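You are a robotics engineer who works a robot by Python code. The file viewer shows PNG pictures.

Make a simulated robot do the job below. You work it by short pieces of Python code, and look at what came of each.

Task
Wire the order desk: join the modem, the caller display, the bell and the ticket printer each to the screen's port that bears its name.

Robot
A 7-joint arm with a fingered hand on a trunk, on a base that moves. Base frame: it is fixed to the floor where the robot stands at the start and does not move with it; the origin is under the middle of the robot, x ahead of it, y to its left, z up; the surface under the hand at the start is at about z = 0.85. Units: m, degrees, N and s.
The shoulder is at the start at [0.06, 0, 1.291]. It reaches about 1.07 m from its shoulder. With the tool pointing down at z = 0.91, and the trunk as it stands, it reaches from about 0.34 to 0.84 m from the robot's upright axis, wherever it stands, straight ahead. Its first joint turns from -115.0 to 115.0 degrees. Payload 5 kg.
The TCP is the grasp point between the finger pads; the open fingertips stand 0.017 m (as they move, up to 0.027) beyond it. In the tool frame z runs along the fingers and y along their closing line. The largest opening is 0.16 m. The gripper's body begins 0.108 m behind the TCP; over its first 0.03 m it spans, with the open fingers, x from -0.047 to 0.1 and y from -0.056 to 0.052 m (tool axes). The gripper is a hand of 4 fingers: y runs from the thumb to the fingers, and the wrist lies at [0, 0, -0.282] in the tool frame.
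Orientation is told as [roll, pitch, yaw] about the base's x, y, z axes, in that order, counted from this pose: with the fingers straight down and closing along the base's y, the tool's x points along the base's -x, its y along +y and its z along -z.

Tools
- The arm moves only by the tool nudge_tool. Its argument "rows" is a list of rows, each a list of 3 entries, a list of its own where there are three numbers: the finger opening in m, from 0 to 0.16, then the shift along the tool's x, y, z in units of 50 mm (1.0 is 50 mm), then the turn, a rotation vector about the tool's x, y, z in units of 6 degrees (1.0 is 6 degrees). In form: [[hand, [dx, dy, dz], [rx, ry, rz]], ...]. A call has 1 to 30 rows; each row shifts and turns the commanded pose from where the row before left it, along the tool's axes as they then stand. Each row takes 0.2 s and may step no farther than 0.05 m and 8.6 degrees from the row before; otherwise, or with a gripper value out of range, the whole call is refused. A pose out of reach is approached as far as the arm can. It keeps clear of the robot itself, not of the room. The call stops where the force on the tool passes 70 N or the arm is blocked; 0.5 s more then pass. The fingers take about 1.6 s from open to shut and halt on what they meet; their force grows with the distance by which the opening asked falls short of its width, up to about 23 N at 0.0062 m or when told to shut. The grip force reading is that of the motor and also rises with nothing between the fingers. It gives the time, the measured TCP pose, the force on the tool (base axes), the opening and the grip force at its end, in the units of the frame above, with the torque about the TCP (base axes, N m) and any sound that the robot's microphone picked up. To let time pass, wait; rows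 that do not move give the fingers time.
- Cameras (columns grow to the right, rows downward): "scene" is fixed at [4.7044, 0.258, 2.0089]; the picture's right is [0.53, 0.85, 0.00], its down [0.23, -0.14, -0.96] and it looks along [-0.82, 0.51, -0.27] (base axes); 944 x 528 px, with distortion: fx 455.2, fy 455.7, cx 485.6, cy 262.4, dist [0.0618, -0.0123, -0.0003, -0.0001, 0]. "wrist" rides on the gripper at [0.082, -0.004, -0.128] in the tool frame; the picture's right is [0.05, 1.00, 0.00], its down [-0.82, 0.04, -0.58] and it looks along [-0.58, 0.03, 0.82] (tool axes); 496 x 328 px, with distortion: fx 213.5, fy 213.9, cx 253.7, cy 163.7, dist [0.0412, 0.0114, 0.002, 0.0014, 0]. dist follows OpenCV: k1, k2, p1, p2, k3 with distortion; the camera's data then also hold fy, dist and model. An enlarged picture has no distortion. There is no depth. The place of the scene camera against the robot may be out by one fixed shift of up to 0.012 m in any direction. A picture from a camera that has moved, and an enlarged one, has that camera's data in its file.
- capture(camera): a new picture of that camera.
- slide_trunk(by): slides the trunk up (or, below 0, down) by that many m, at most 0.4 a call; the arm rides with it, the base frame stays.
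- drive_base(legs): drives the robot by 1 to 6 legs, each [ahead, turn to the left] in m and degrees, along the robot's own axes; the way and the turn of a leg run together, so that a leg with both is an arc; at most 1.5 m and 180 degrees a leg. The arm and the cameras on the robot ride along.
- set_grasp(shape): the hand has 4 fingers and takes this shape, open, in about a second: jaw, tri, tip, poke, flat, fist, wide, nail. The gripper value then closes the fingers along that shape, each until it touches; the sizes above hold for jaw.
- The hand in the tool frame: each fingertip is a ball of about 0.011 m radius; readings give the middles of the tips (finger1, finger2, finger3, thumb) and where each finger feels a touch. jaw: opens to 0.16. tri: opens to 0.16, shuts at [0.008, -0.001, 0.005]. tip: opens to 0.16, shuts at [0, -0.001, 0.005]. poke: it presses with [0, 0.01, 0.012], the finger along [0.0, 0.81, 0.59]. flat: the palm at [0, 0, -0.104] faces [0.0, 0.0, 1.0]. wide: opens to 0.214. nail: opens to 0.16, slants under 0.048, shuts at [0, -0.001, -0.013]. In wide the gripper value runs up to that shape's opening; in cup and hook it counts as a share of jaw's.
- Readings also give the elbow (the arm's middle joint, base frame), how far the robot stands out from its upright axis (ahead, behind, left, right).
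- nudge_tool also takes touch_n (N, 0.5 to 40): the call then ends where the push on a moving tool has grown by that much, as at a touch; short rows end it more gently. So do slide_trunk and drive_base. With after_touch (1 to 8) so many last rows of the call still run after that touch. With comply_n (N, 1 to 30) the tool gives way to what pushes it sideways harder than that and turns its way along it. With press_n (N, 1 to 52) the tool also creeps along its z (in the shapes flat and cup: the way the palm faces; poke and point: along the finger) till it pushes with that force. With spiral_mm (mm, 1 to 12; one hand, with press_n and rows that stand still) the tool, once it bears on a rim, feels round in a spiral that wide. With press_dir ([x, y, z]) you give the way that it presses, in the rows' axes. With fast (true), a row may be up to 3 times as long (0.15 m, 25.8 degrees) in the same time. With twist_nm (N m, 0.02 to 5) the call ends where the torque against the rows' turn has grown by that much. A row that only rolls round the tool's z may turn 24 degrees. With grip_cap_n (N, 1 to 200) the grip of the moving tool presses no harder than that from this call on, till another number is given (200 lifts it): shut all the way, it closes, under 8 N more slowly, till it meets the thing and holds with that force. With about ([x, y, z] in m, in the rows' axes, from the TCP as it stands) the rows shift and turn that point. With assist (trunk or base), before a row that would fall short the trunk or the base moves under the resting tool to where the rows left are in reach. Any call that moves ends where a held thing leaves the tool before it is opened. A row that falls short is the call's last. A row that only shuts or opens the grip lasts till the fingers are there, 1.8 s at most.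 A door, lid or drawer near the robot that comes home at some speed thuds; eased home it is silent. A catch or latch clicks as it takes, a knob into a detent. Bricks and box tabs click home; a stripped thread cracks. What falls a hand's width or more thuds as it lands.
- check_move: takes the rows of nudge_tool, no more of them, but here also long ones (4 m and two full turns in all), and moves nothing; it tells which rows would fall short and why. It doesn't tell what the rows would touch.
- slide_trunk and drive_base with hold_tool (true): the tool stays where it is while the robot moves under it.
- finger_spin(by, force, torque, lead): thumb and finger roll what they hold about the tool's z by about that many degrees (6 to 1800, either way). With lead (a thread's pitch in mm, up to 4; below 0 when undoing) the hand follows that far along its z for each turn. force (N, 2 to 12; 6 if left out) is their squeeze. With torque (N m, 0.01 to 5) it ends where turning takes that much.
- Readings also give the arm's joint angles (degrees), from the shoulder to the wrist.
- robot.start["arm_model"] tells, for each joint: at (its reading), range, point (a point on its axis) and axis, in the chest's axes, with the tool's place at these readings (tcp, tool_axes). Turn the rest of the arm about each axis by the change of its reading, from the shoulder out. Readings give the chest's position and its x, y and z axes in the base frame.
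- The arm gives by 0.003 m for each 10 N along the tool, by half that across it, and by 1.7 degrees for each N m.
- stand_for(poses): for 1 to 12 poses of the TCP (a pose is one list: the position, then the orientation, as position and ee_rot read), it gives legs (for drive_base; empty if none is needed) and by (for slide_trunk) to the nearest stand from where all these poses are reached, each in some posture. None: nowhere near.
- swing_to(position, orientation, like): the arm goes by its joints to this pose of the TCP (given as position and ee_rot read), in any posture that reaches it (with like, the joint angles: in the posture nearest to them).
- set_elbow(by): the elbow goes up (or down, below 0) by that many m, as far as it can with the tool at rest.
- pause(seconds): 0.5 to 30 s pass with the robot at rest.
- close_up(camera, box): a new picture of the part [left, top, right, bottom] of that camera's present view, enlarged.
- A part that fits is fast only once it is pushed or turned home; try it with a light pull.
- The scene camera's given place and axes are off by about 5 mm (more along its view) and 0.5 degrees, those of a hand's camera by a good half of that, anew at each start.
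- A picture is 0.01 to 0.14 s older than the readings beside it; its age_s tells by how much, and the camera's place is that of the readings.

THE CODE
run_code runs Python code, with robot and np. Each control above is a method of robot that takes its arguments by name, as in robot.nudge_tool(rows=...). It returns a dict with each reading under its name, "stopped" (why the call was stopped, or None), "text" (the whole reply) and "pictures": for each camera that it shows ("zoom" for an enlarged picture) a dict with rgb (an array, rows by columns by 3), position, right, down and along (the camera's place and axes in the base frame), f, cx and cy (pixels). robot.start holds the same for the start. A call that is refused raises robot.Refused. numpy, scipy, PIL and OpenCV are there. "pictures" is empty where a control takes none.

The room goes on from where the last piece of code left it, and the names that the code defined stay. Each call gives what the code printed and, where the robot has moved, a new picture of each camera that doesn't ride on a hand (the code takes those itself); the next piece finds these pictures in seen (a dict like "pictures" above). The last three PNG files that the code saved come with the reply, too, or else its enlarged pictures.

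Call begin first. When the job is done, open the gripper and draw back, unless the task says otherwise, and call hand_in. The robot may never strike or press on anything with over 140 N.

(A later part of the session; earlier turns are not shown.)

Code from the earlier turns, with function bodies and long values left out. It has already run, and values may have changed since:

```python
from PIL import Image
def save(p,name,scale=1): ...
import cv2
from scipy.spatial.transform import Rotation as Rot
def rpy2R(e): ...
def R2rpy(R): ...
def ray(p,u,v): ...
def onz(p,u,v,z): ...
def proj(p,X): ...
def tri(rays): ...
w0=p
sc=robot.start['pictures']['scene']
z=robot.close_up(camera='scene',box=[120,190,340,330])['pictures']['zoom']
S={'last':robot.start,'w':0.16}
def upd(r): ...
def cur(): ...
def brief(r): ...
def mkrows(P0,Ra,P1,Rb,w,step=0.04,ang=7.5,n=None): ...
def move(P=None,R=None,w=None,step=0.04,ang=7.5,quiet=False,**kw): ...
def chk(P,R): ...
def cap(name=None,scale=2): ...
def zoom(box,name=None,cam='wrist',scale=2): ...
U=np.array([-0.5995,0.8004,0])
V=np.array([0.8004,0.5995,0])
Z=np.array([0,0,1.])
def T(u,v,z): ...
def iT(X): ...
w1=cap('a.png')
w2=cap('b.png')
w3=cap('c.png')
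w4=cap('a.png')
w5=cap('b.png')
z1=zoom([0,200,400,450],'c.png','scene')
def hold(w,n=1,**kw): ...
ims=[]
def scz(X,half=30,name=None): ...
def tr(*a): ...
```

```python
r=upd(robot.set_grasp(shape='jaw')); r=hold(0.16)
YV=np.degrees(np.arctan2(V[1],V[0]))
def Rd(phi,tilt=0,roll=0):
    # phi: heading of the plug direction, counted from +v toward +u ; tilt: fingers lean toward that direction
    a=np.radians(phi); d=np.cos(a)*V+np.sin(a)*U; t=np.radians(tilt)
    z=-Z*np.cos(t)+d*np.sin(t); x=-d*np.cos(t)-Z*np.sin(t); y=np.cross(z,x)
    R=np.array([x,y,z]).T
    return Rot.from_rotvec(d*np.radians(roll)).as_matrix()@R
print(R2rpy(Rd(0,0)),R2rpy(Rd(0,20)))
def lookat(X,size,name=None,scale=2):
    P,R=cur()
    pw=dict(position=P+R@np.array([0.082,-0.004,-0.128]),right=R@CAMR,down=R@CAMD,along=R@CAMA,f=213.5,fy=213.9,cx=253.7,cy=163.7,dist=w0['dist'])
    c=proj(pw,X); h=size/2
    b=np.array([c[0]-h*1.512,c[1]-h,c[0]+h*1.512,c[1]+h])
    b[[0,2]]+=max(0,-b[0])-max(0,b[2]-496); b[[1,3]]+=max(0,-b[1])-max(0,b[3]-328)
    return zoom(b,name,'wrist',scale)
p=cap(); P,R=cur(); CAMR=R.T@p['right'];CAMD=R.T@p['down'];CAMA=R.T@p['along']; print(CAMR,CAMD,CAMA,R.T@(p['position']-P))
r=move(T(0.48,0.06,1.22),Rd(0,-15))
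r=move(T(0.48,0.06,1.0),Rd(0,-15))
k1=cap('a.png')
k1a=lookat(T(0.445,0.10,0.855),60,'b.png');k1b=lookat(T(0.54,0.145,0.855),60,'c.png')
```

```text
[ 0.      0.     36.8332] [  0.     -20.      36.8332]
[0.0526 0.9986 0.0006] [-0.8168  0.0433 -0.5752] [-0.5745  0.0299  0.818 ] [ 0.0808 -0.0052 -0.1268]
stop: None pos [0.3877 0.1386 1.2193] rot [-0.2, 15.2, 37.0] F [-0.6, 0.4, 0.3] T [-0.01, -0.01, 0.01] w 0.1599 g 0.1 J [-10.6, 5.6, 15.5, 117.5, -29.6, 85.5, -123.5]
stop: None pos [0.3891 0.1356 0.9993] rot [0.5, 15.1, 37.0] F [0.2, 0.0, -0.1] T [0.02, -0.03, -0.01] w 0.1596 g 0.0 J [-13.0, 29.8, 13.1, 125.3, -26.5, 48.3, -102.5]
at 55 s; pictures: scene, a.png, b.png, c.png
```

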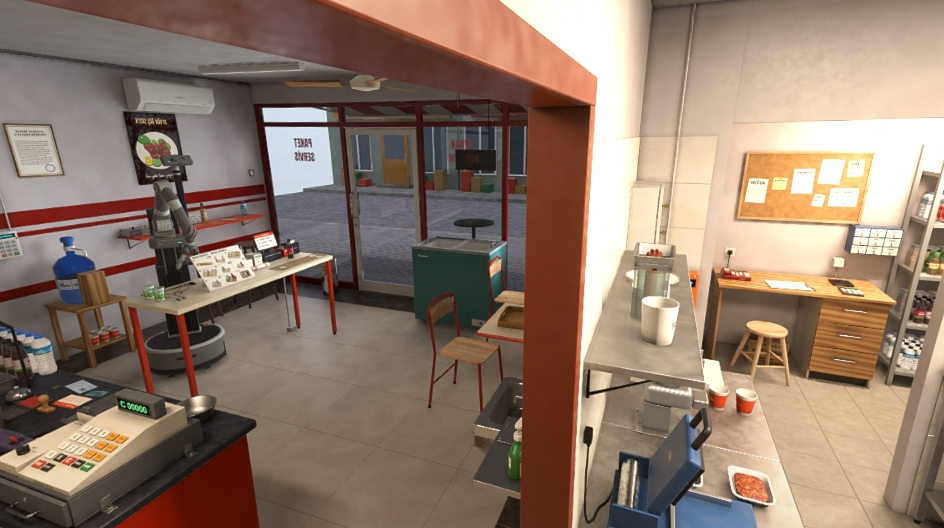

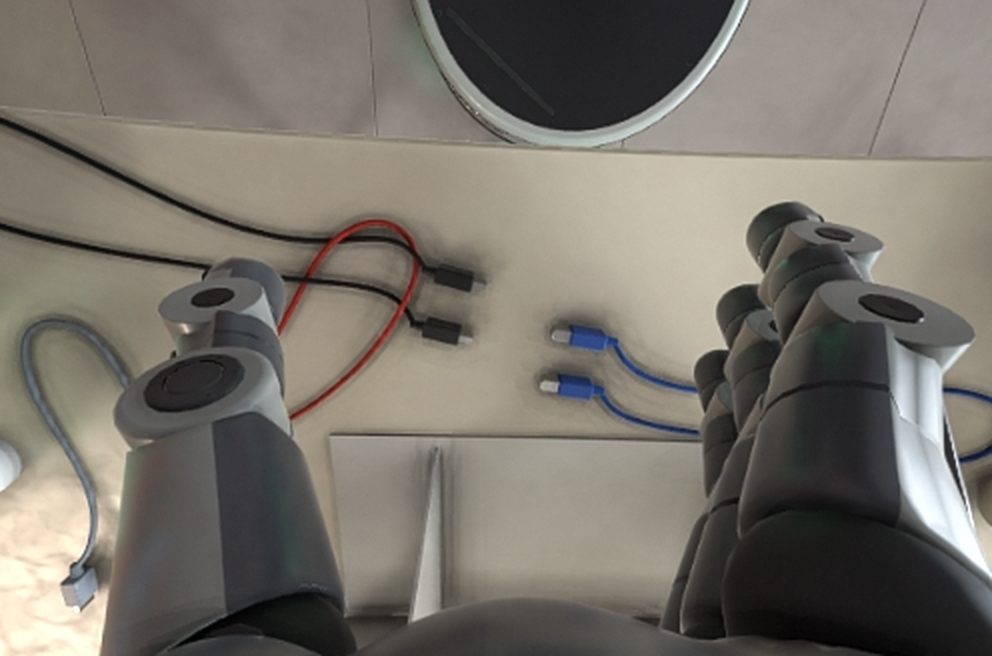

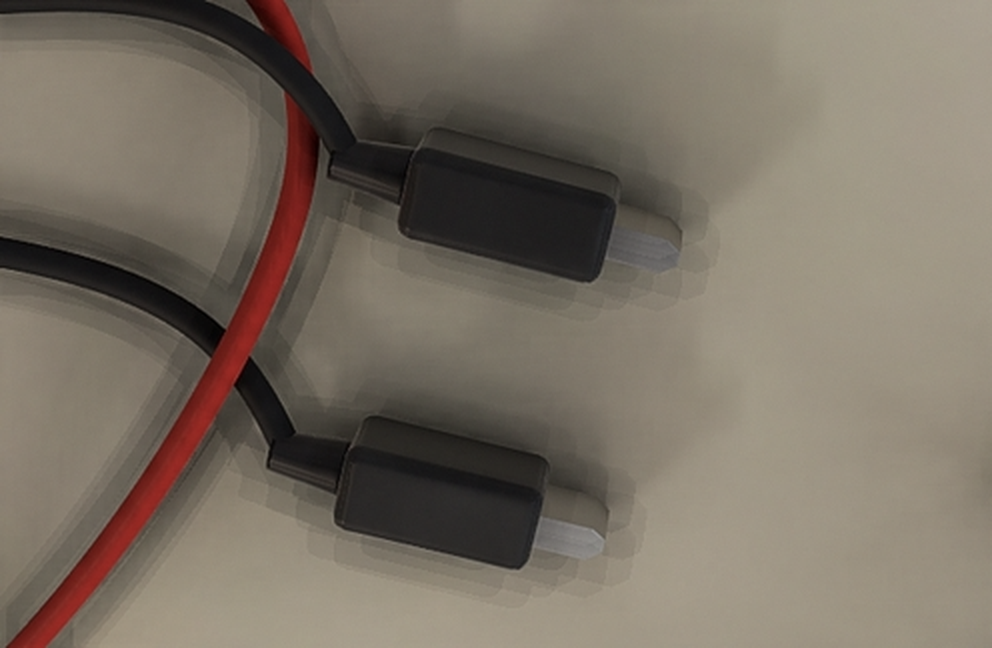

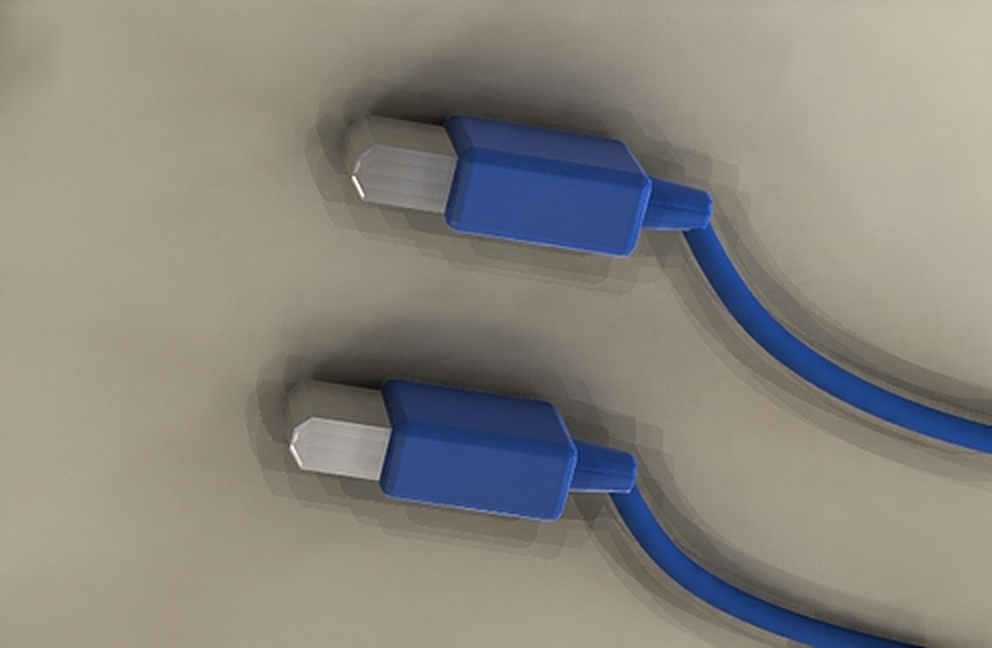

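```python
r=move(T(0.48,-0.03,0.95),Rd(0,20))
k2=cap('a.png')
k2a=lookat(T(0.445,0.10,0.858),55,'b.png');k2b=lookat(T(0.54,0.145,0.858),55,'c.png')
```

```text
stop: None pos [0.3521 0.1085 0.9747] rot [0.0, -3.0, 36.9] F [-0.5, 0.6, 0.3] T [0.02, 0.02, -0.01] w 0.1596 g 0.1 J [-10.0, 22.4, 10.0, 146.9, -22.0, 9.9, -91.0]
at 56 s; pictures: scene, a.png, b.png, c.png
```

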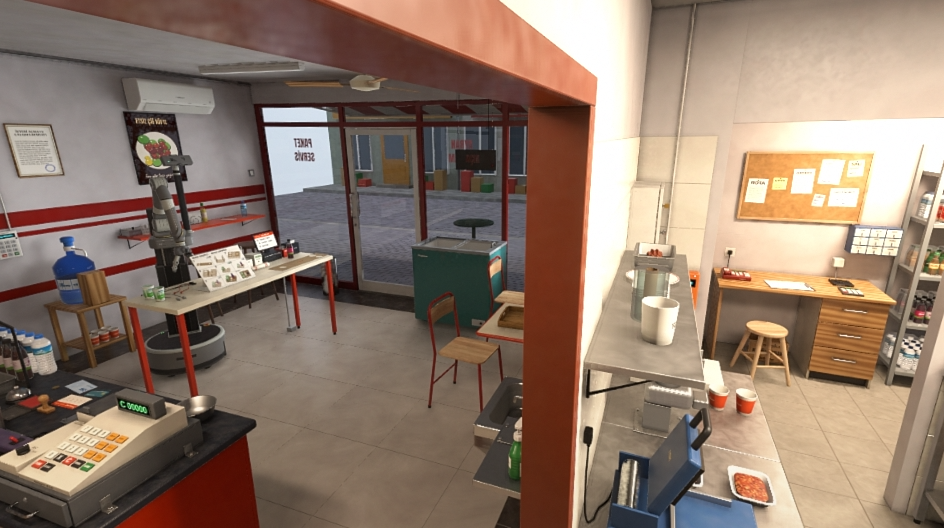

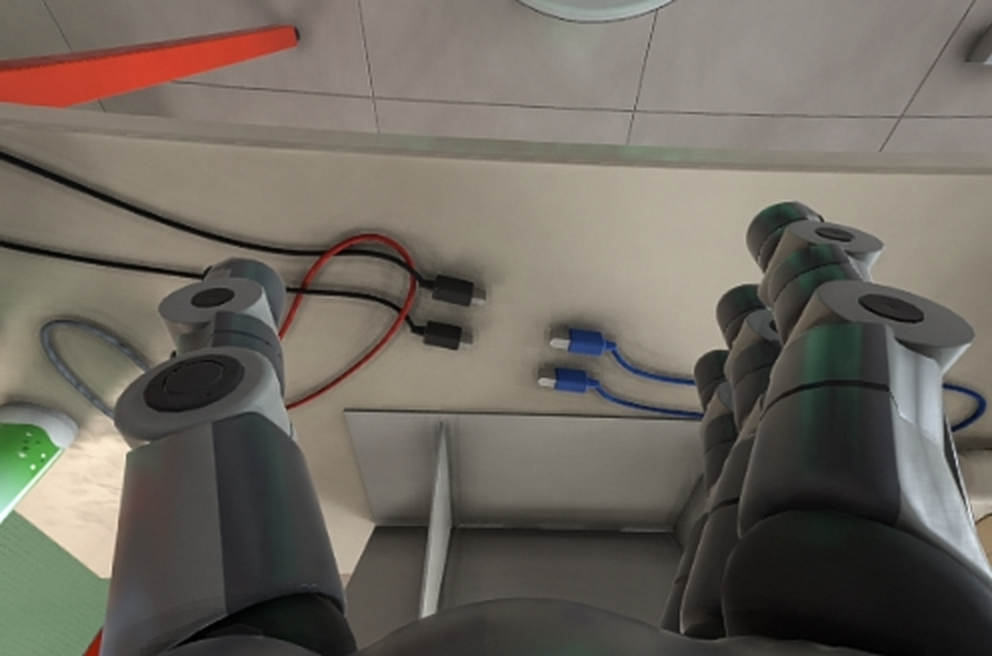

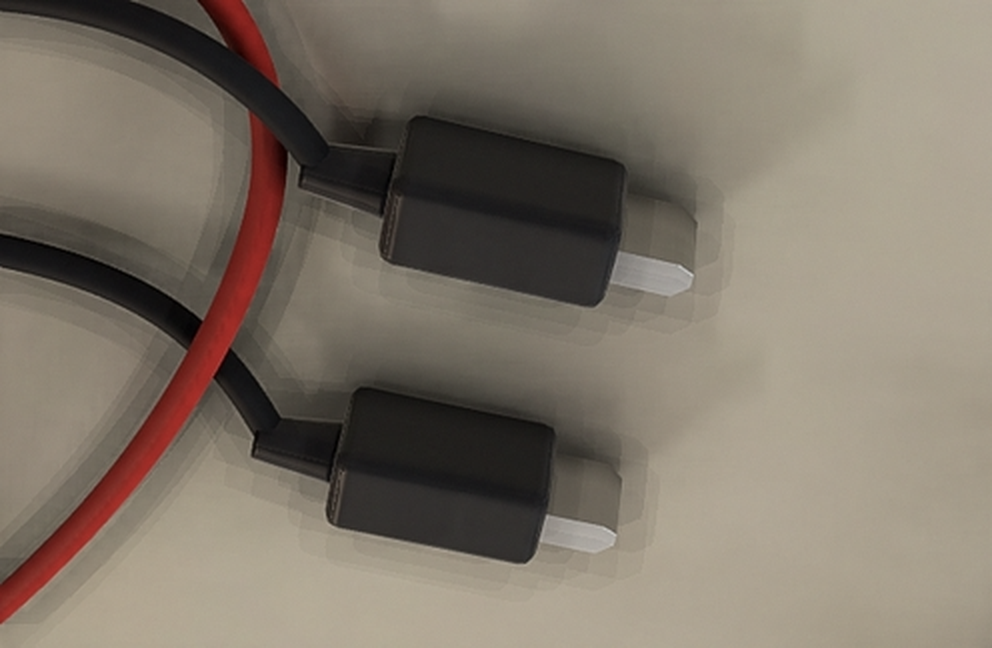

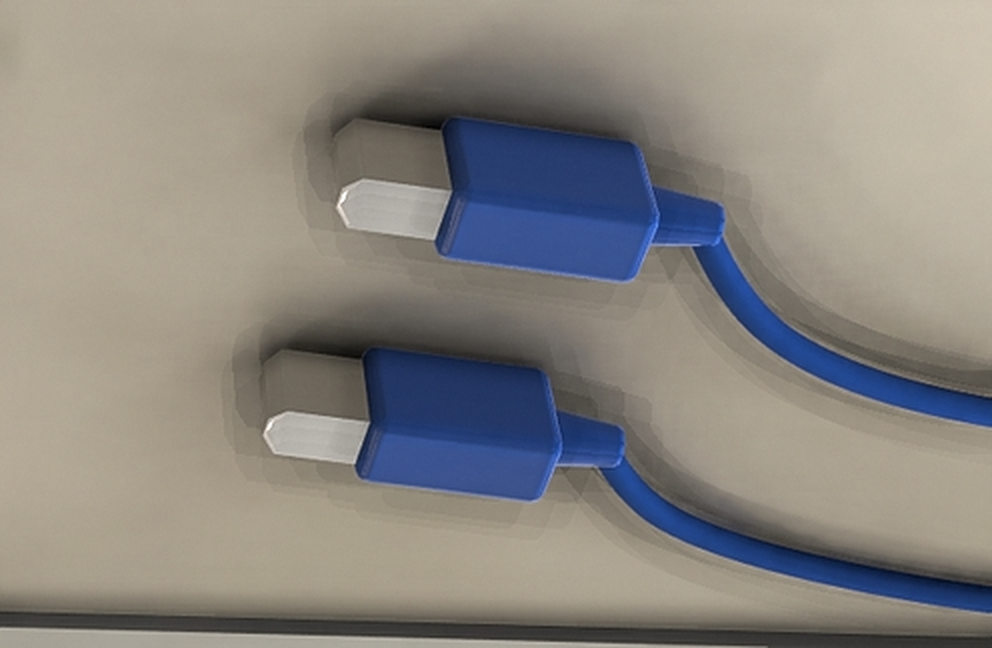

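```python
def t2(pa,pb,pts):
    out={}
    for n,(a,b) in pts.items():
        X,e=tri([ray(pa,a[0]/2,a[1]/2),ray(pb,b[0]/2,b[1]/2)]); out[n]=iT(X); print(n,iT(X),np.round(e[0],4))
    return out
t2(k1a,k2a,dict(nl=((414,147),(394,185)),nr=((619,192),(625,228)),fr=((598,285),(602,309)),fl=((396,237),(378,260)),bl=((430,126),(410,114)),br=((622,172),(629,160)),tip=((681,255),(693,277)),tn=((613,226),(618,251)),tf=((607,261),(611,285)),tb=((620,203),(627,192))))
t2(k1b,k2b,dict(nl=((459,150),(453,190)),nr=((652,178),(661,216)),fr=((635,258),(638,284)),fl=((443,226),(434,254)),bl=((448,114),(443,117)),br=((630,140),(638,141)),tip=((352,172),(338,205)),tn=((455,156),(450,190)),tf=((445,213),(436,240))))
AM=robot.start['arm_model']
A_at=np.array(AM['at']);A_pt=np.array(AM['point']);A_ax=np.array(AM['axis']);A_ax/=np.linalg.norm(A_ax,axis=1)[:,None];A_rng=np.array(AM['range'])
def fk(q):
    R=np.eye(3);t=np.zeros(3);pts=[]
    for i in range(7):
        pts.append(R@A_pt[i]+t)
        Ri=Rot.from_rotvec(A_ax[i]*np.radians(q[i]-A_at[i])).as_matrix()
        t=t+R@(A_pt[i]-Ri@A_pt[i]); R=R@Ri
    return R@np.array(AM['tcp'])+t, R@np.array(AM['tool_axes']).T, np.array(pts)
r=S['last']; p_,R_,pts=fk(r['joint angles']); print(p_+r['chest position'],r['position'],R2rpy(R_),r['ee_rot']); print(pts+r['chest position'])
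print(fk(np.zeros(7)))
```

```text
nl [0.4363 0.0755 0.8677] 0.0003
nr [0.4611 0.08   0.8673] 0.0004
fr [0.4586 0.0924 0.8655] 0.0002
fl [0.4335 0.0876 0.8646] 0.0003
bl [0.436  0.0762 0.8519] 0.0002
br [0.4607 0.081  0.8519] 0.0003
tip [0.4687 0.0884 0.864 ] 0.0002
tn [0.4603 0.085  0.8646] 0.0003
tf [0.4596 0.0894 0.8649] 0.0002
tb [0.4605 0.0849 0.8526] 0.0003
nl [0.5293 0.1167 0.8666] 0.0002
nr [0.5548 0.1195 0.8665] 0.0003
fr [0.5543 0.131  0.866 ] 0.0003
fl [0.5286 0.1276 0.8658] 0.0003
bl [0.5299 0.1168 0.8524] 0.0
br [0.5549 0.1196 0.8521] 0.0001
tip [0.5161 0.1208 0.8654] 0.0003
tn [0.5293 0.1182 0.8648] 0.0003
tf [0.5288 0.1262 0.8649] 0.0003
[0.3519 0.1086 0.9747] [0.3521, 0.1085, 0.9747] [ 0.011  -3.0713 36.9187] [0.0, -3.0, 36.9]
[[ 0.0612 -0.0002  1.1907]
 [ 0.0612 -0.0002  1.2907]
 [ 0.1047  0.0075  1.398 ]
 [ 0.2406  0.0383  1.6335]
 [ 0.2975  0.0663  1.5179]
 [ 0.3399  0.0996  1.256 ]
 [ 0.3429  0.1018  1.1861]]
(array([ 0.06  , -0.0002,  1.0618]), array([[ 0.0002, -1.    , -0.0001],
       [ 1.    ,  0.0002, -0.0001],
       [ 0.0001, -0.0001,  1.    ]]), array([[ 0.06  , -0.0001, -0.0999],
       [ 0.06  , -0.0001,  0.0001],
       [ 0.0599, -0.0001,  0.1161],
       [ 0.0995, -0.0002,  0.3869],
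       [ 0.06  , -0.0002,  0.5127],
       [ 0.0599, -0.0002,  0.7801],
       [ 0.0599, -0.0002,  0.8501]]))
at 56 s; pictures: none, as the robot has not moved
```

```python
r=move(T(0.48,0.06,1.05),Rd(0,-10))
r=move(T(0.48,0.08,1.30),Rd(0,0))
r=upd(robot.drive_base(legs=[[0,60]])); brief(r); print(r['robot x, y, heading'])
r=upd(robot.drive_base(legs=[[0,66.8]],hold_tool=True)); brief(r); print(r['robot x, y, heading'],r['stands out'])
zoom([100,150,350,390],'a.png','scene')
```

```text
stop: None pos [0.3882 0.1377 1.0505] rot [-0.1, 10.0, 36.3] F [0.4, 0.4, 0.3] T [0.03, 0.02, 0.0] w 0.1596 g 0.1 J [-7.7, 20.0, 18.5, 129.3, -25.1, 49.1, -103.8]
stop: None pos [0.4043 0.1488 1.3011] rot [-0.1, -0.3, 37.3] F [-0.2, 0.3, -0.1] T [0.0, -0.01, -0.02] w 0.1596 g 0.1 J [-2.3, -7.6, 19.1, 117.0, -21.2, 83.0, -130.7]
stop: None pos [0.0793 0.4239 1.2998] rot [-0.1, 0.0, 96.5] F [0.1, 0.2, -0.1] T [0.02, -0.02, -0.03] w 0.1596 g 0.1 J [-2.4, -7.4, 19.2, 116.9, -21.4, 83.1, -130.5]
[-0.001, 0.0001, 59.5]
stop: None pos [0.0786 0.4255 1.2995] rot [-0.1, 0.0, 96.7] F [0.5, 0.1, 0.0] T [0.02, 0.0, 0.01] w 0.1596 g 0.0 J [30.7, -4.8, -21.2, 114.4, -25.7, 82.9, -135.4]
[0.0015, -0.0015, 125.9] [0.383, 0.302, 0.345, 0.414]
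at 72 s; pictures: scene, a.png
```

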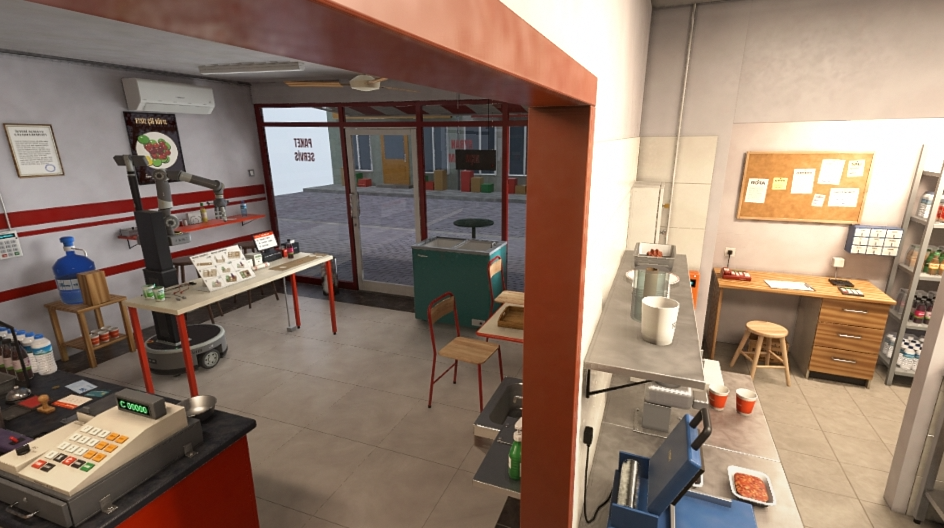

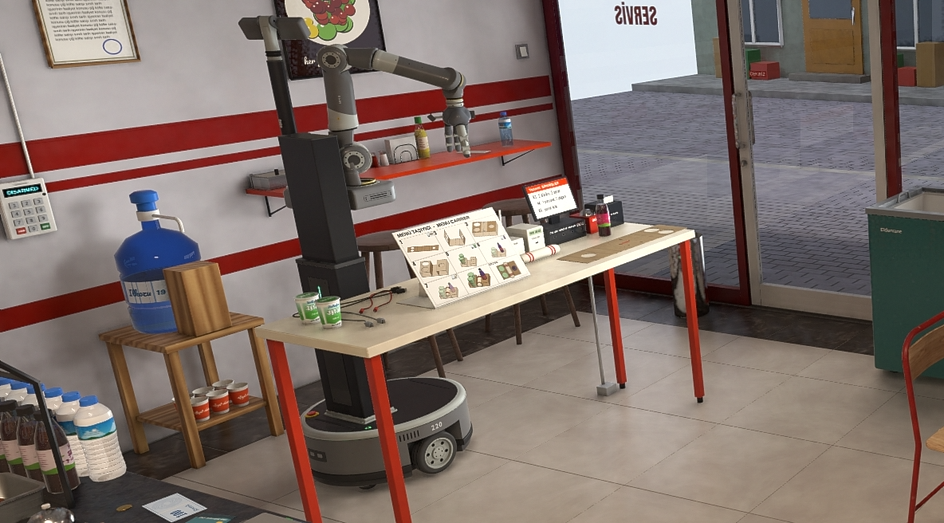

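```python
from scipy.optimize import least_squares
r=upd(robot.drive_base(legs=[[0,0.9],[0.35,0]])); brief(r); print(r['robot x, y, heading'],iT([*r['robot x, y, heading'][:2],0]))
def chest(r=None):
    r=r or S['last']; return np.array(r['chest position'],float), np.array(r['chest axes'],float).T
def fkw(q,ch=None):
    c,Rc=ch or chest(); p,R,pts=fk(q); return c+Rc@p,Rc@R,c+pts@Rc.T
p_,R_,pts=fkw(r['joint angles']); print(p_,r['position'])
def ik(P,R,q0=None,ch=None,reg=2e-4):
    q0=np.array(S['last']['joint angles'] if q0 is None else q0,float)
    q0=np.clip(q0,A_rng[:,0]+1,A_rng[:,1]-1)
    def f(q):
        p,Rq,_=fkw(q,ch)
        return np.r_[(p-P)*10,Rot.from_matrix(R.T@Rq).as_rotvec()*3,(q-q0)*reg]
    s=least_squares(f,q0,bounds=(A_rng[:,0],A_rng[:,1]))
    return s.x,np.linalg.norm(s.fun[:3])/10,np.degrees(np.linalg.norm(s.fun[3:6])/3)
for tl in [0,20,35]:
  for q0 in ([70,40,0,70,0,70,90],[70,40,0,70,0,70,-90]):
    q,e,a=ik(T(1.15,0.33,1.10),Rd(180,tl),q0); print(tl,q.round(0),round(e,4),round(a,1))
```

```text
stop: None pos [-0.1375  0.6971  1.2994] rot [-0.2, 0.0, 98.0] F [-0.2, 0.5, -0.2] T [-0.03, -0.02, 0.02] w 0.1596 g 0.1 J [30.7, -4.8, -21.1, 114.4, -25.7, 82.9, -135.4]
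[-0.2061, 0.2709, 127.2] [ 0.944  -0.3356  0.    ]
[-0.1385  0.6966  1.299 ] [-0.1375, 0.6971, 1.2994]
0 [ 74.  48.  -8.  68. -15.  75.  78.] 0.0 0.0
0 [ 52.  58. -50.  68.  18.  86.  55.] 0.0 0.0
20 [ 77.  74. -13.  21. -33. 133.  50.] 0.0001 0.0
20 [ 74.  76. -35.  21. -16. 136.  44.] 0.0001 0.0
35 [ 79.  81. -19.  12. -48. 162.  27.] 0.0366 5.5
35 [ 78.  81. -30.  12. -39. 164.  24.] 0.0366 5.5
at 75 s; pictures: scene
```

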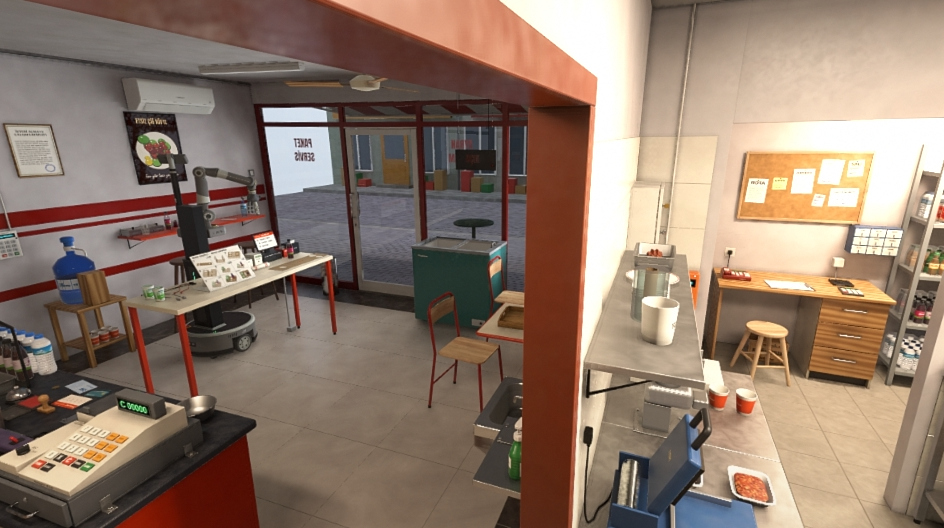

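```python
r=move(T(1.12,0.10,1.30),Rd(-30,0))
r=move(T(1.12,0.25,1.27),Rd(-110,0))
r=move(T(1.10,0.32,1.22),Rd(-180,0))
d0=cap('a.png')
r=move(T(1.10,0.33,1.02),Rd(-180,10))
d1=cap('b.png')
zoom([170,150,350,300],'c.png','scene')
```

```text
stop: None pos [0.0366 0.6712 1.2996] rot [0.1, 0.5, 6.9] F [-0.4, 0.5, 0.4] T [-0.01, 0.0, 0.0] w 0.1596 g 0.1 J [44.0, 5.0, -34.0, 104.9, -21.0, 84.5, -72.8]
stop: None pos [0.159  0.7642 1.2715] rot [0.1, -0.1, -73.5] F [-0.8, -0.3, -0.2] T [0.03, 0.01, 0.03] w 0.1596 g 0.0 J [49.9, 33.1, -45.1, 78.3, -4.8, 93.2, -12.0]
stop: None pos [0.224  0.7875 1.2194] rot [0.0, 0.1, -142.8] F [-0.6, 0.1, 0.2] T [-0.04, -0.01, -0.01] w 0.1596 g 0.2 J [52.7, 50.5, -58.2, 66.8, 10.7, 99.7, 45.1]
stop: None pos [0.2337 0.7961 1.02  ] rot [0.1, -10.0, -143.2] F [-0.3, -0.3, 0.5] T [0.02, -0.01, 0.0] w 0.1596 g 0.1 J [61.5, 70.0, -49.6, 56.9, 17.2, 96.9, 48.0]
at 84 s; pictures: scene, a.png, b.png, c.png
```

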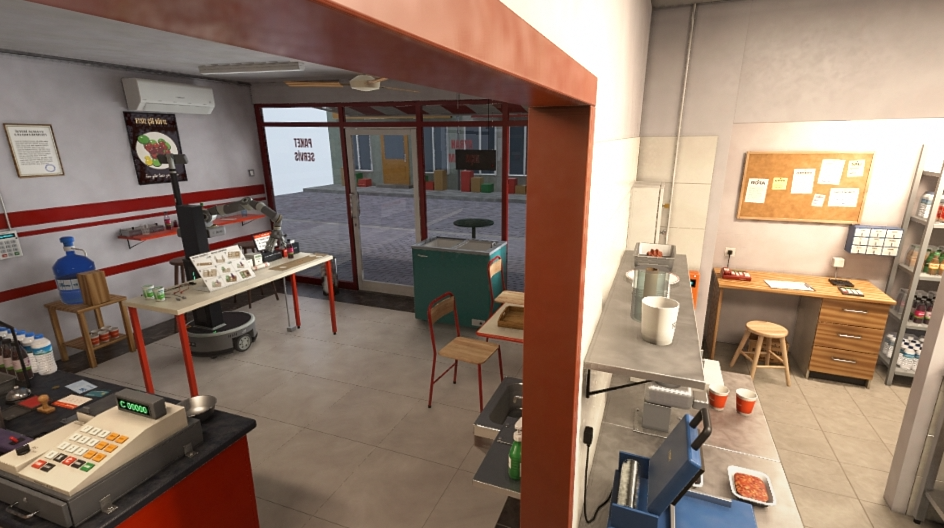

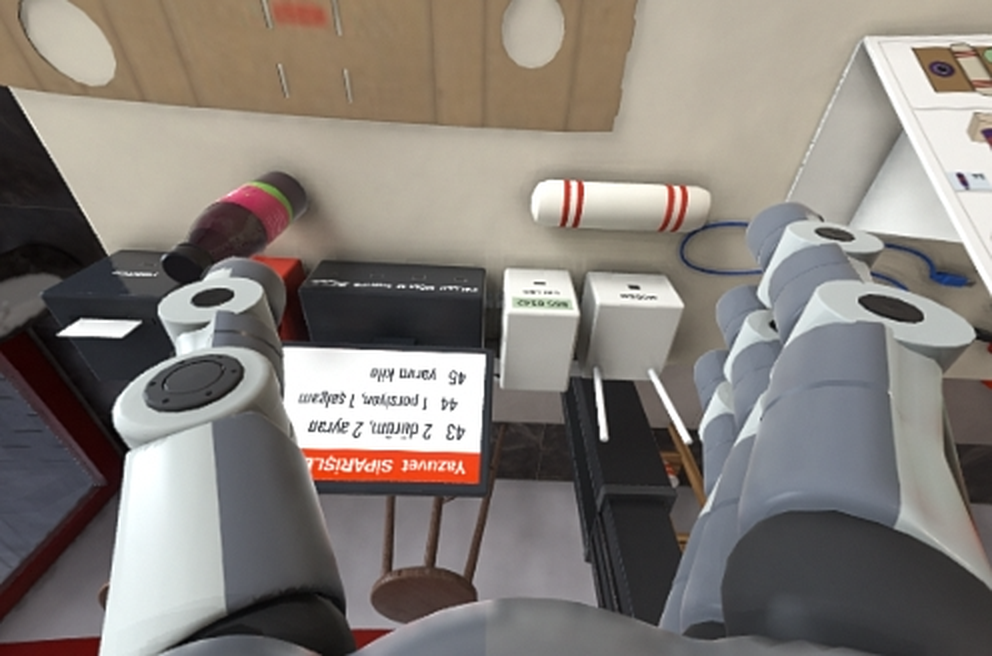

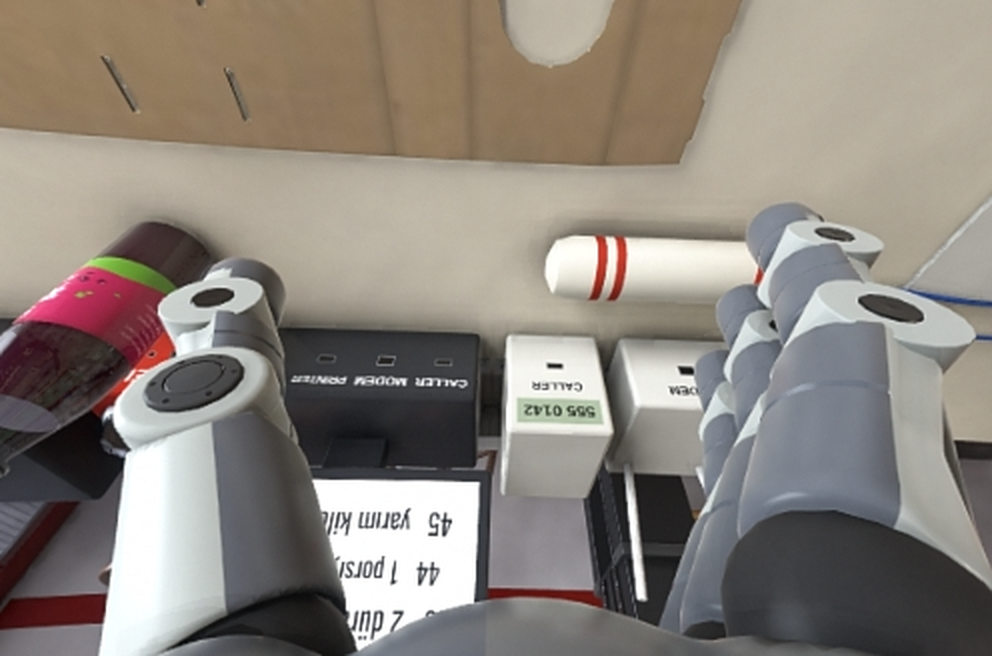

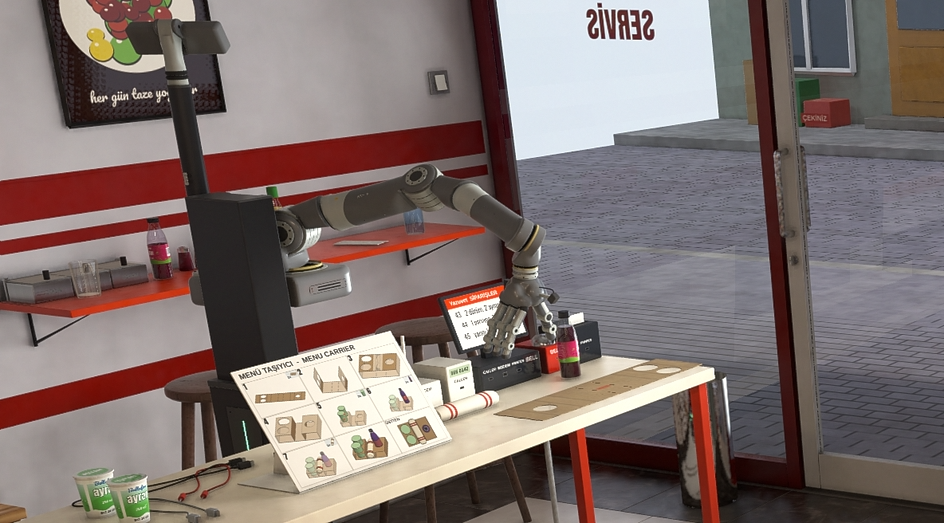

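```python
r=move(T(1.17,0.31,0.94),Rd(-180,20))
d2=cap('a.png')
def flip(p,name,scale=2):
    im=Image.fromarray(np.asarray(p['rgb']).astype('uint8')); im=im.resize((im.width*scale,im.height*scale),Image.LANCZOS).rotate(180); im.save(name)
d2a=lookat(T(1.155,0.16,0.89),55,'b.png'); d2b=lookat(T(1.245,0.16,0.89),55,'c.png')
```

```text
stop: None pos [0.175  0.8365 0.9412] rot [0.1, -20.0, -143.2] F [0.9, 0.0, -0.8] T [0.02, 0.02, 0.0] w 0.1596 g 0.0 J [65.0, 83.6, -45.7, 36.2, 11.9, 111.5, 53.0]
at 85 s; pictures: scene, a.png, b.png, c.png
```

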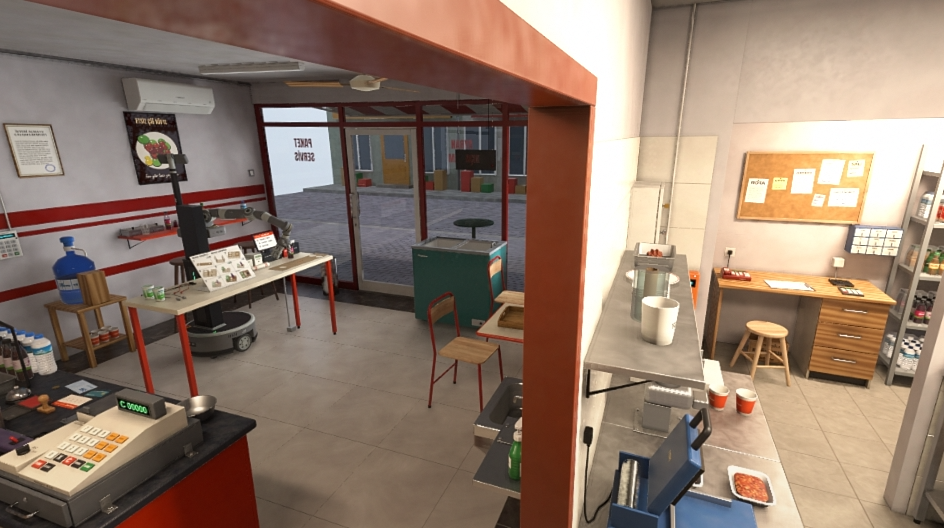

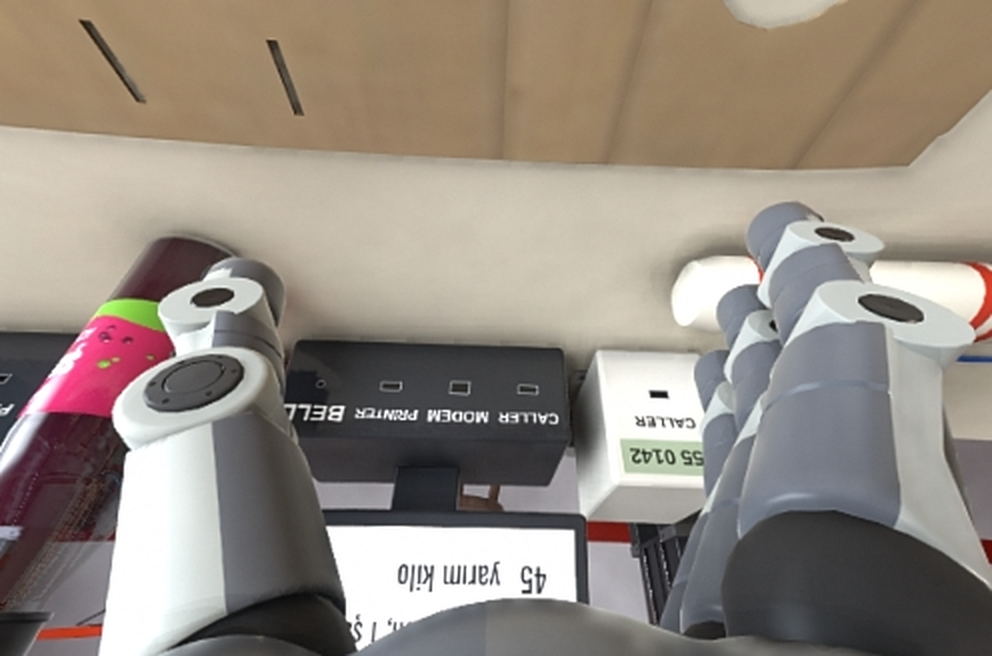

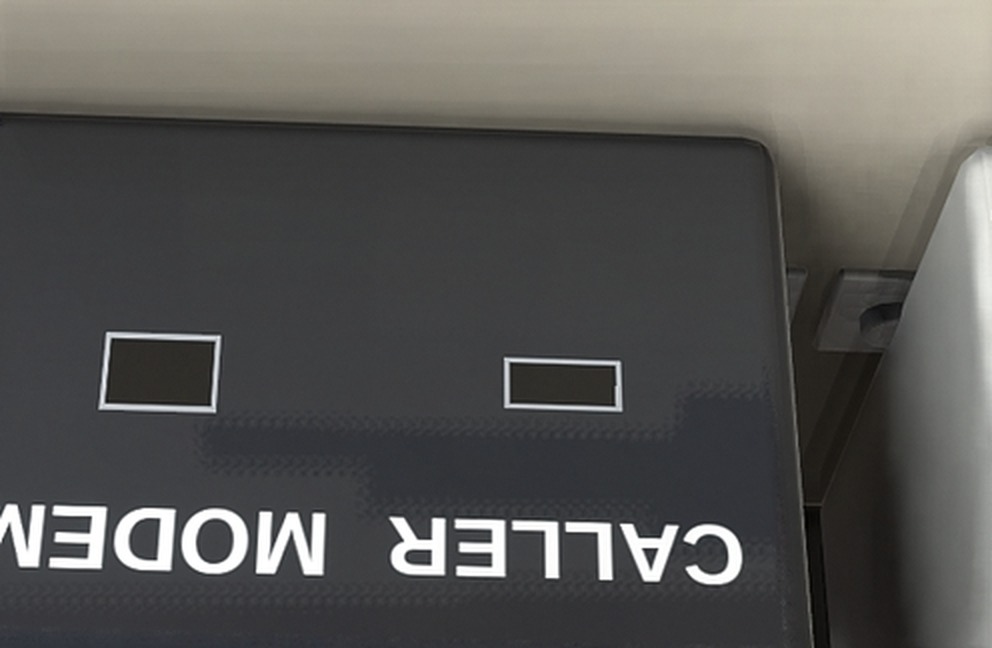

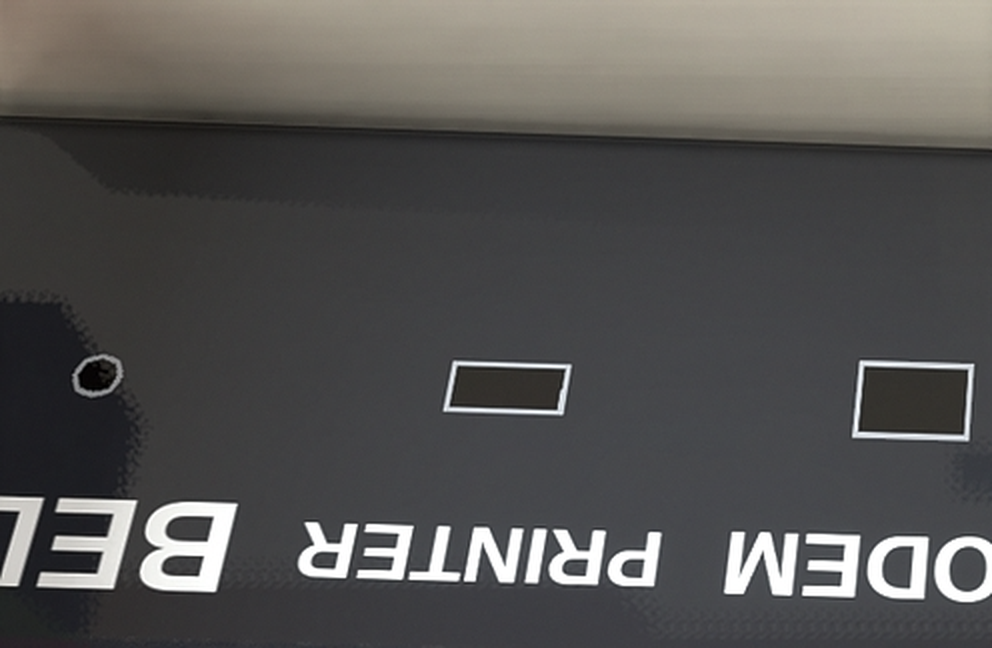

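```python
r=upd(robot.pause(seconds=0.5)); brief(r); p=cap(); P,R=cur(); print(R.T@(p['position']-P),R.T@p['along'])
t2(d1,d2,dict(cal=((443,362),(527,389)),mod=((386,360),(460,387)),prn=((326,358),(391,386)),caller=((555,366),(658,395))))
r=move(T(1.17,0.33,1.15),Rd(-180,0))
r=move(T(1.37,0.27,1.16),Rd(-180,-5))
e1=cap('a.png')
e1a=lookat(T(1.37,0.235,0.95),110,'b.png')
```

```text
stop: None pos [0.175  0.8365 0.9411] rot [0.0, -20.0, -143.0] F [-0.4, 0.1, -0.4] T [-0.03, 0.01, 0.0] w 0.1596 g 0.0 J [65.0, 83.4, -45.6, 36.5, 12.1, 111.2, 52.9]
[ 0.0833 -0.0053 -0.1273] [-0.5758  0.028   0.8171]
cal [1.1474 0.1534 0.8949] 0.0003
mod [1.1951 0.1542 0.8956] 0.0003
prn [1.2426 0.1578 0.8986] 0.0001
caller [1.0521 0.152  0.8941] 0.0011
stop: None pos [0.1897 0.853  1.1497] rot [0.0, 0.3, -143.3] F [-0.3, 0.5, -0.6] T [0.02, -0.03, -0.01] w 0.1596 g 0.1 J [49.0, 57.8, -56.4, 64.9, 17.8, 93.6, 53.4]
stop: None pos [0.026  0.9752 1.1612] rot [0.1, 4.6, -143.6] F [-0.2, 0.2, -0.3] T [0.02, 0.02, 0.0] w 0.1596 g 0.0 J [31.3, 58.7, -58.6, 62.8, 19.7, 91.1, 72.7]
at 89 s; pictures: scene, a.png, b.png
```

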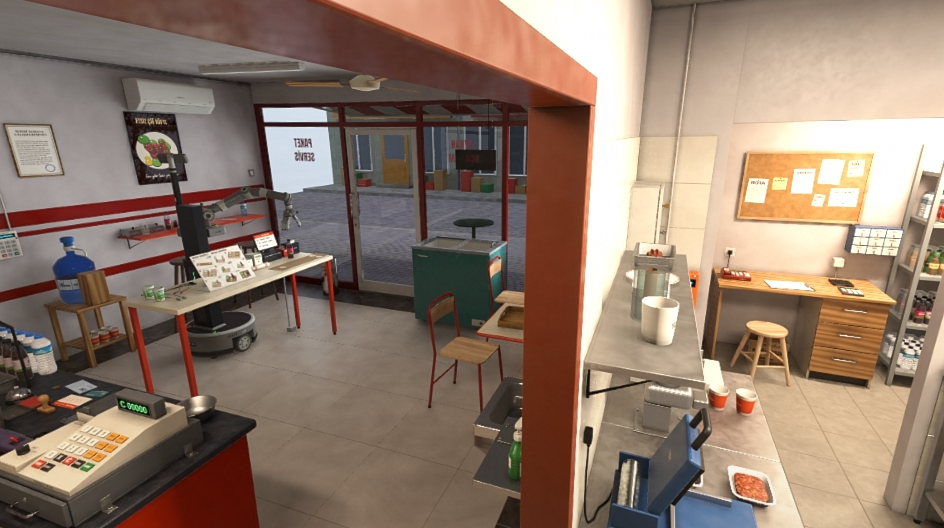

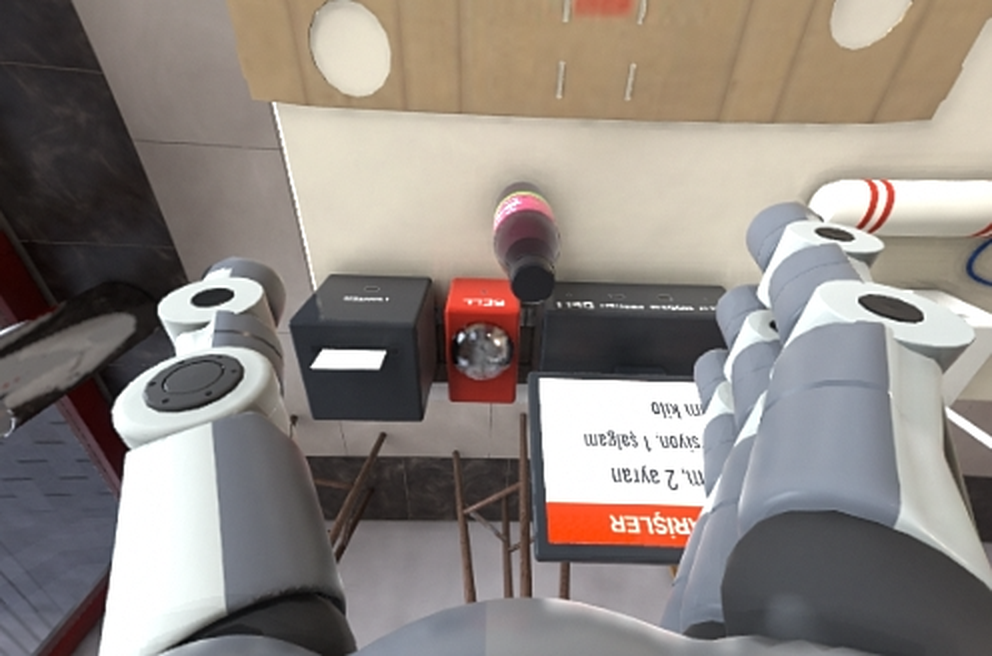

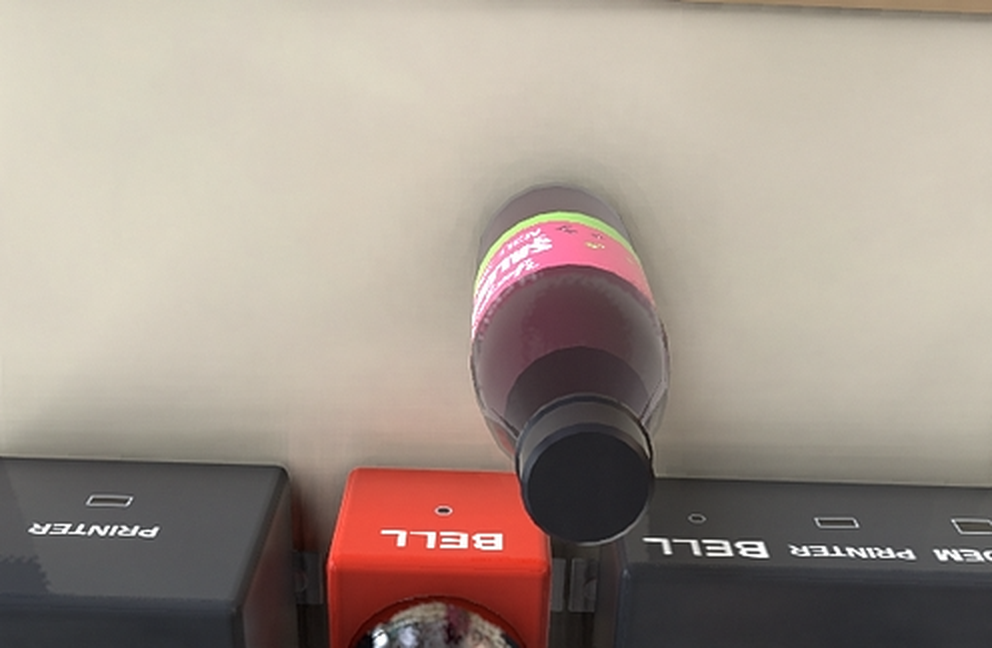

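```python
Rcam=np.array([CAMR,CAMD,CAMA]).T
def campose(p): return np.array(p['position']),np.array([p['right'],p['down'],p['along']]).T
rec=[]
P0,Ra=cur()
for i in range(8):
    s=0.1 if i<4 else -0.1
    r=upd(robot.nudge_tool(rows=[[0.16,[0,s,0],[0,0,0]],[0.16,[0,0,0],[0,0,0]]]))
    p=cap(); c,Rc=campose(p); P,R=cur(); pf,Rf,_=fkw(r['joint angles'])
    print(np.round(1000*Ra.T@(P-P0),1),np.round(1000*(Ra.T@(c-P0)-[0.082,-0.004,-0.128]),1),np.round(1000*Ra.T@(pf-P0),1),r['ee_rot'],R2rpy(Rc@Rcam.T).round(2))
print(tr((e1a,586/2,486/2),(d0,181/2,263/2),(w3,706/2,296/2)))
print(iT(onz(e1a,556/2,184/2,0.85)))
```

```text
[-1.4  3.1  1.2] [-1.1  2.5  0.8] [0.5 3.8 0.9] [-0.1, 4.6, -143.6] [  -0.06    4.38 -143.68]
[ 0.  10.   0.9] [-1.5  8.1  2.1] [0.2 9.9 2.4] [-0.1, 4.6, -143.6] [  -0.13    4.39 -143.62]
[-1.3 14.5  1.2] [-0.3 13.9  1.5] [-0.2 14.9  2. ] [-0.1, 4.6, -143.6] [   0.04    4.26 -143.66]
[-1.4 19.2  0.6] [-2.2 19.2  1. ] [-0.4 19.6  1.3] [-0.1, 4.6, -143.6] [  -0.07    4.27 -143.64]
[-0.9 13.9  1.4] [-0.5 13.5  3.1] [ 0.8 14.2  2.7] [0.0, 4.6, -143.5] [   0.01    4.43 -143.61]
[-1.1  9.4  2.5] [-0.5  9.1  2.9] [0.4 9.5 2.9] [0.0, 4.6, -143.6] [  -0.08    4.26 -143.63]
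[-1.7  5.7  1.3] [-2.2  4.4  2. ] [0.1 5.1 1.6] [0.0, 4.6, -143.6] [   0.01    4.36 -143.74]
[-0.8  0.4  2.4] [-2.2 -0.5  2.6] [-0.4 -0.4  2.4] [-0.1, 4.6, -143.6] [  -0.      4.34 -143.68]
(array([1.3502, 0.2283, 1.0387]), array([0.0038, 0.0026, 0.0023]))
[1.352  0.2486 0.85  ]
at 95 s; pictures: scene
```

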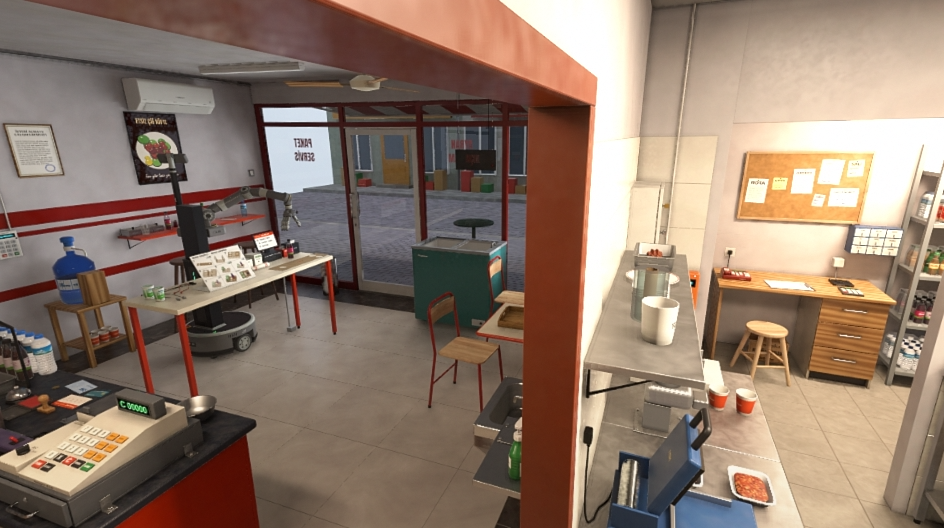

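```python
def show(*ps,name='a.png',cols=2,flipw=False):
    ims=[]
    for p in ps:
        a=np.asarray(p['rgb'] if isinstance(p,dict) else p).astype('uint8')
        ims.append(cv2.resize(a,(744,492),interpolation=cv2.INTER_CUBIC if a.shape[1]<744 else cv2.INTER_AREA))
    while len(ims)%cols: ims.append(np.zeros_like(ims[0]))
    Image.fromarray(np.vstack([np.hstack(ims[i:i+cols]) for i in range(0,len(ims),cols)])).save(name)
def where():
    P,R=cur(); print('TCP uvz',iT(P),'robot uv',iT([*S['last']['robot x, y, heading'][:2],0])[:2],'hd',S['last']['robot x, y, heading'][2])
BOT0=np.array([1.351,0.227])
r=move(T(1.351,0.227,1.12),Rd(-180,0),w=0.11)
r=move(T(1.351,0.227,1.04),step=0.02,touch_n=5)
g1=cap('a.png'); scz(T(1.35,0.22,1.0),20,'b.png'); where()
```

```text
stop: None pos [-0.0011  0.9326  1.1203] rot [-0.1, 0.2, -143.0] F [-1.0, -0.2, 0.0] T [0.02, -0.01, 0.0] w 0.1245 g 0.1 J [27.5, 57.0, -57.8, 74.2, 22.3, 87.4, 69.4]
stop: None pos [0.0024 0.9345 1.0388] rot [0.1, 0.0, -143.1] F [-0.5, 0.3, 0.1] T [-0.01, -0.03, -0.01] w 0.1093 g 0.0 J [28.8, 62.9, -54.6, 75.7, 29.2, 79.4, 70.3]
TCP uvz [1.3502 0.2291 1.0388] robot uv [ 0.9438 -0.3355] hd 127.2
at 99 s; pictures: scene, a.png, b.png
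```

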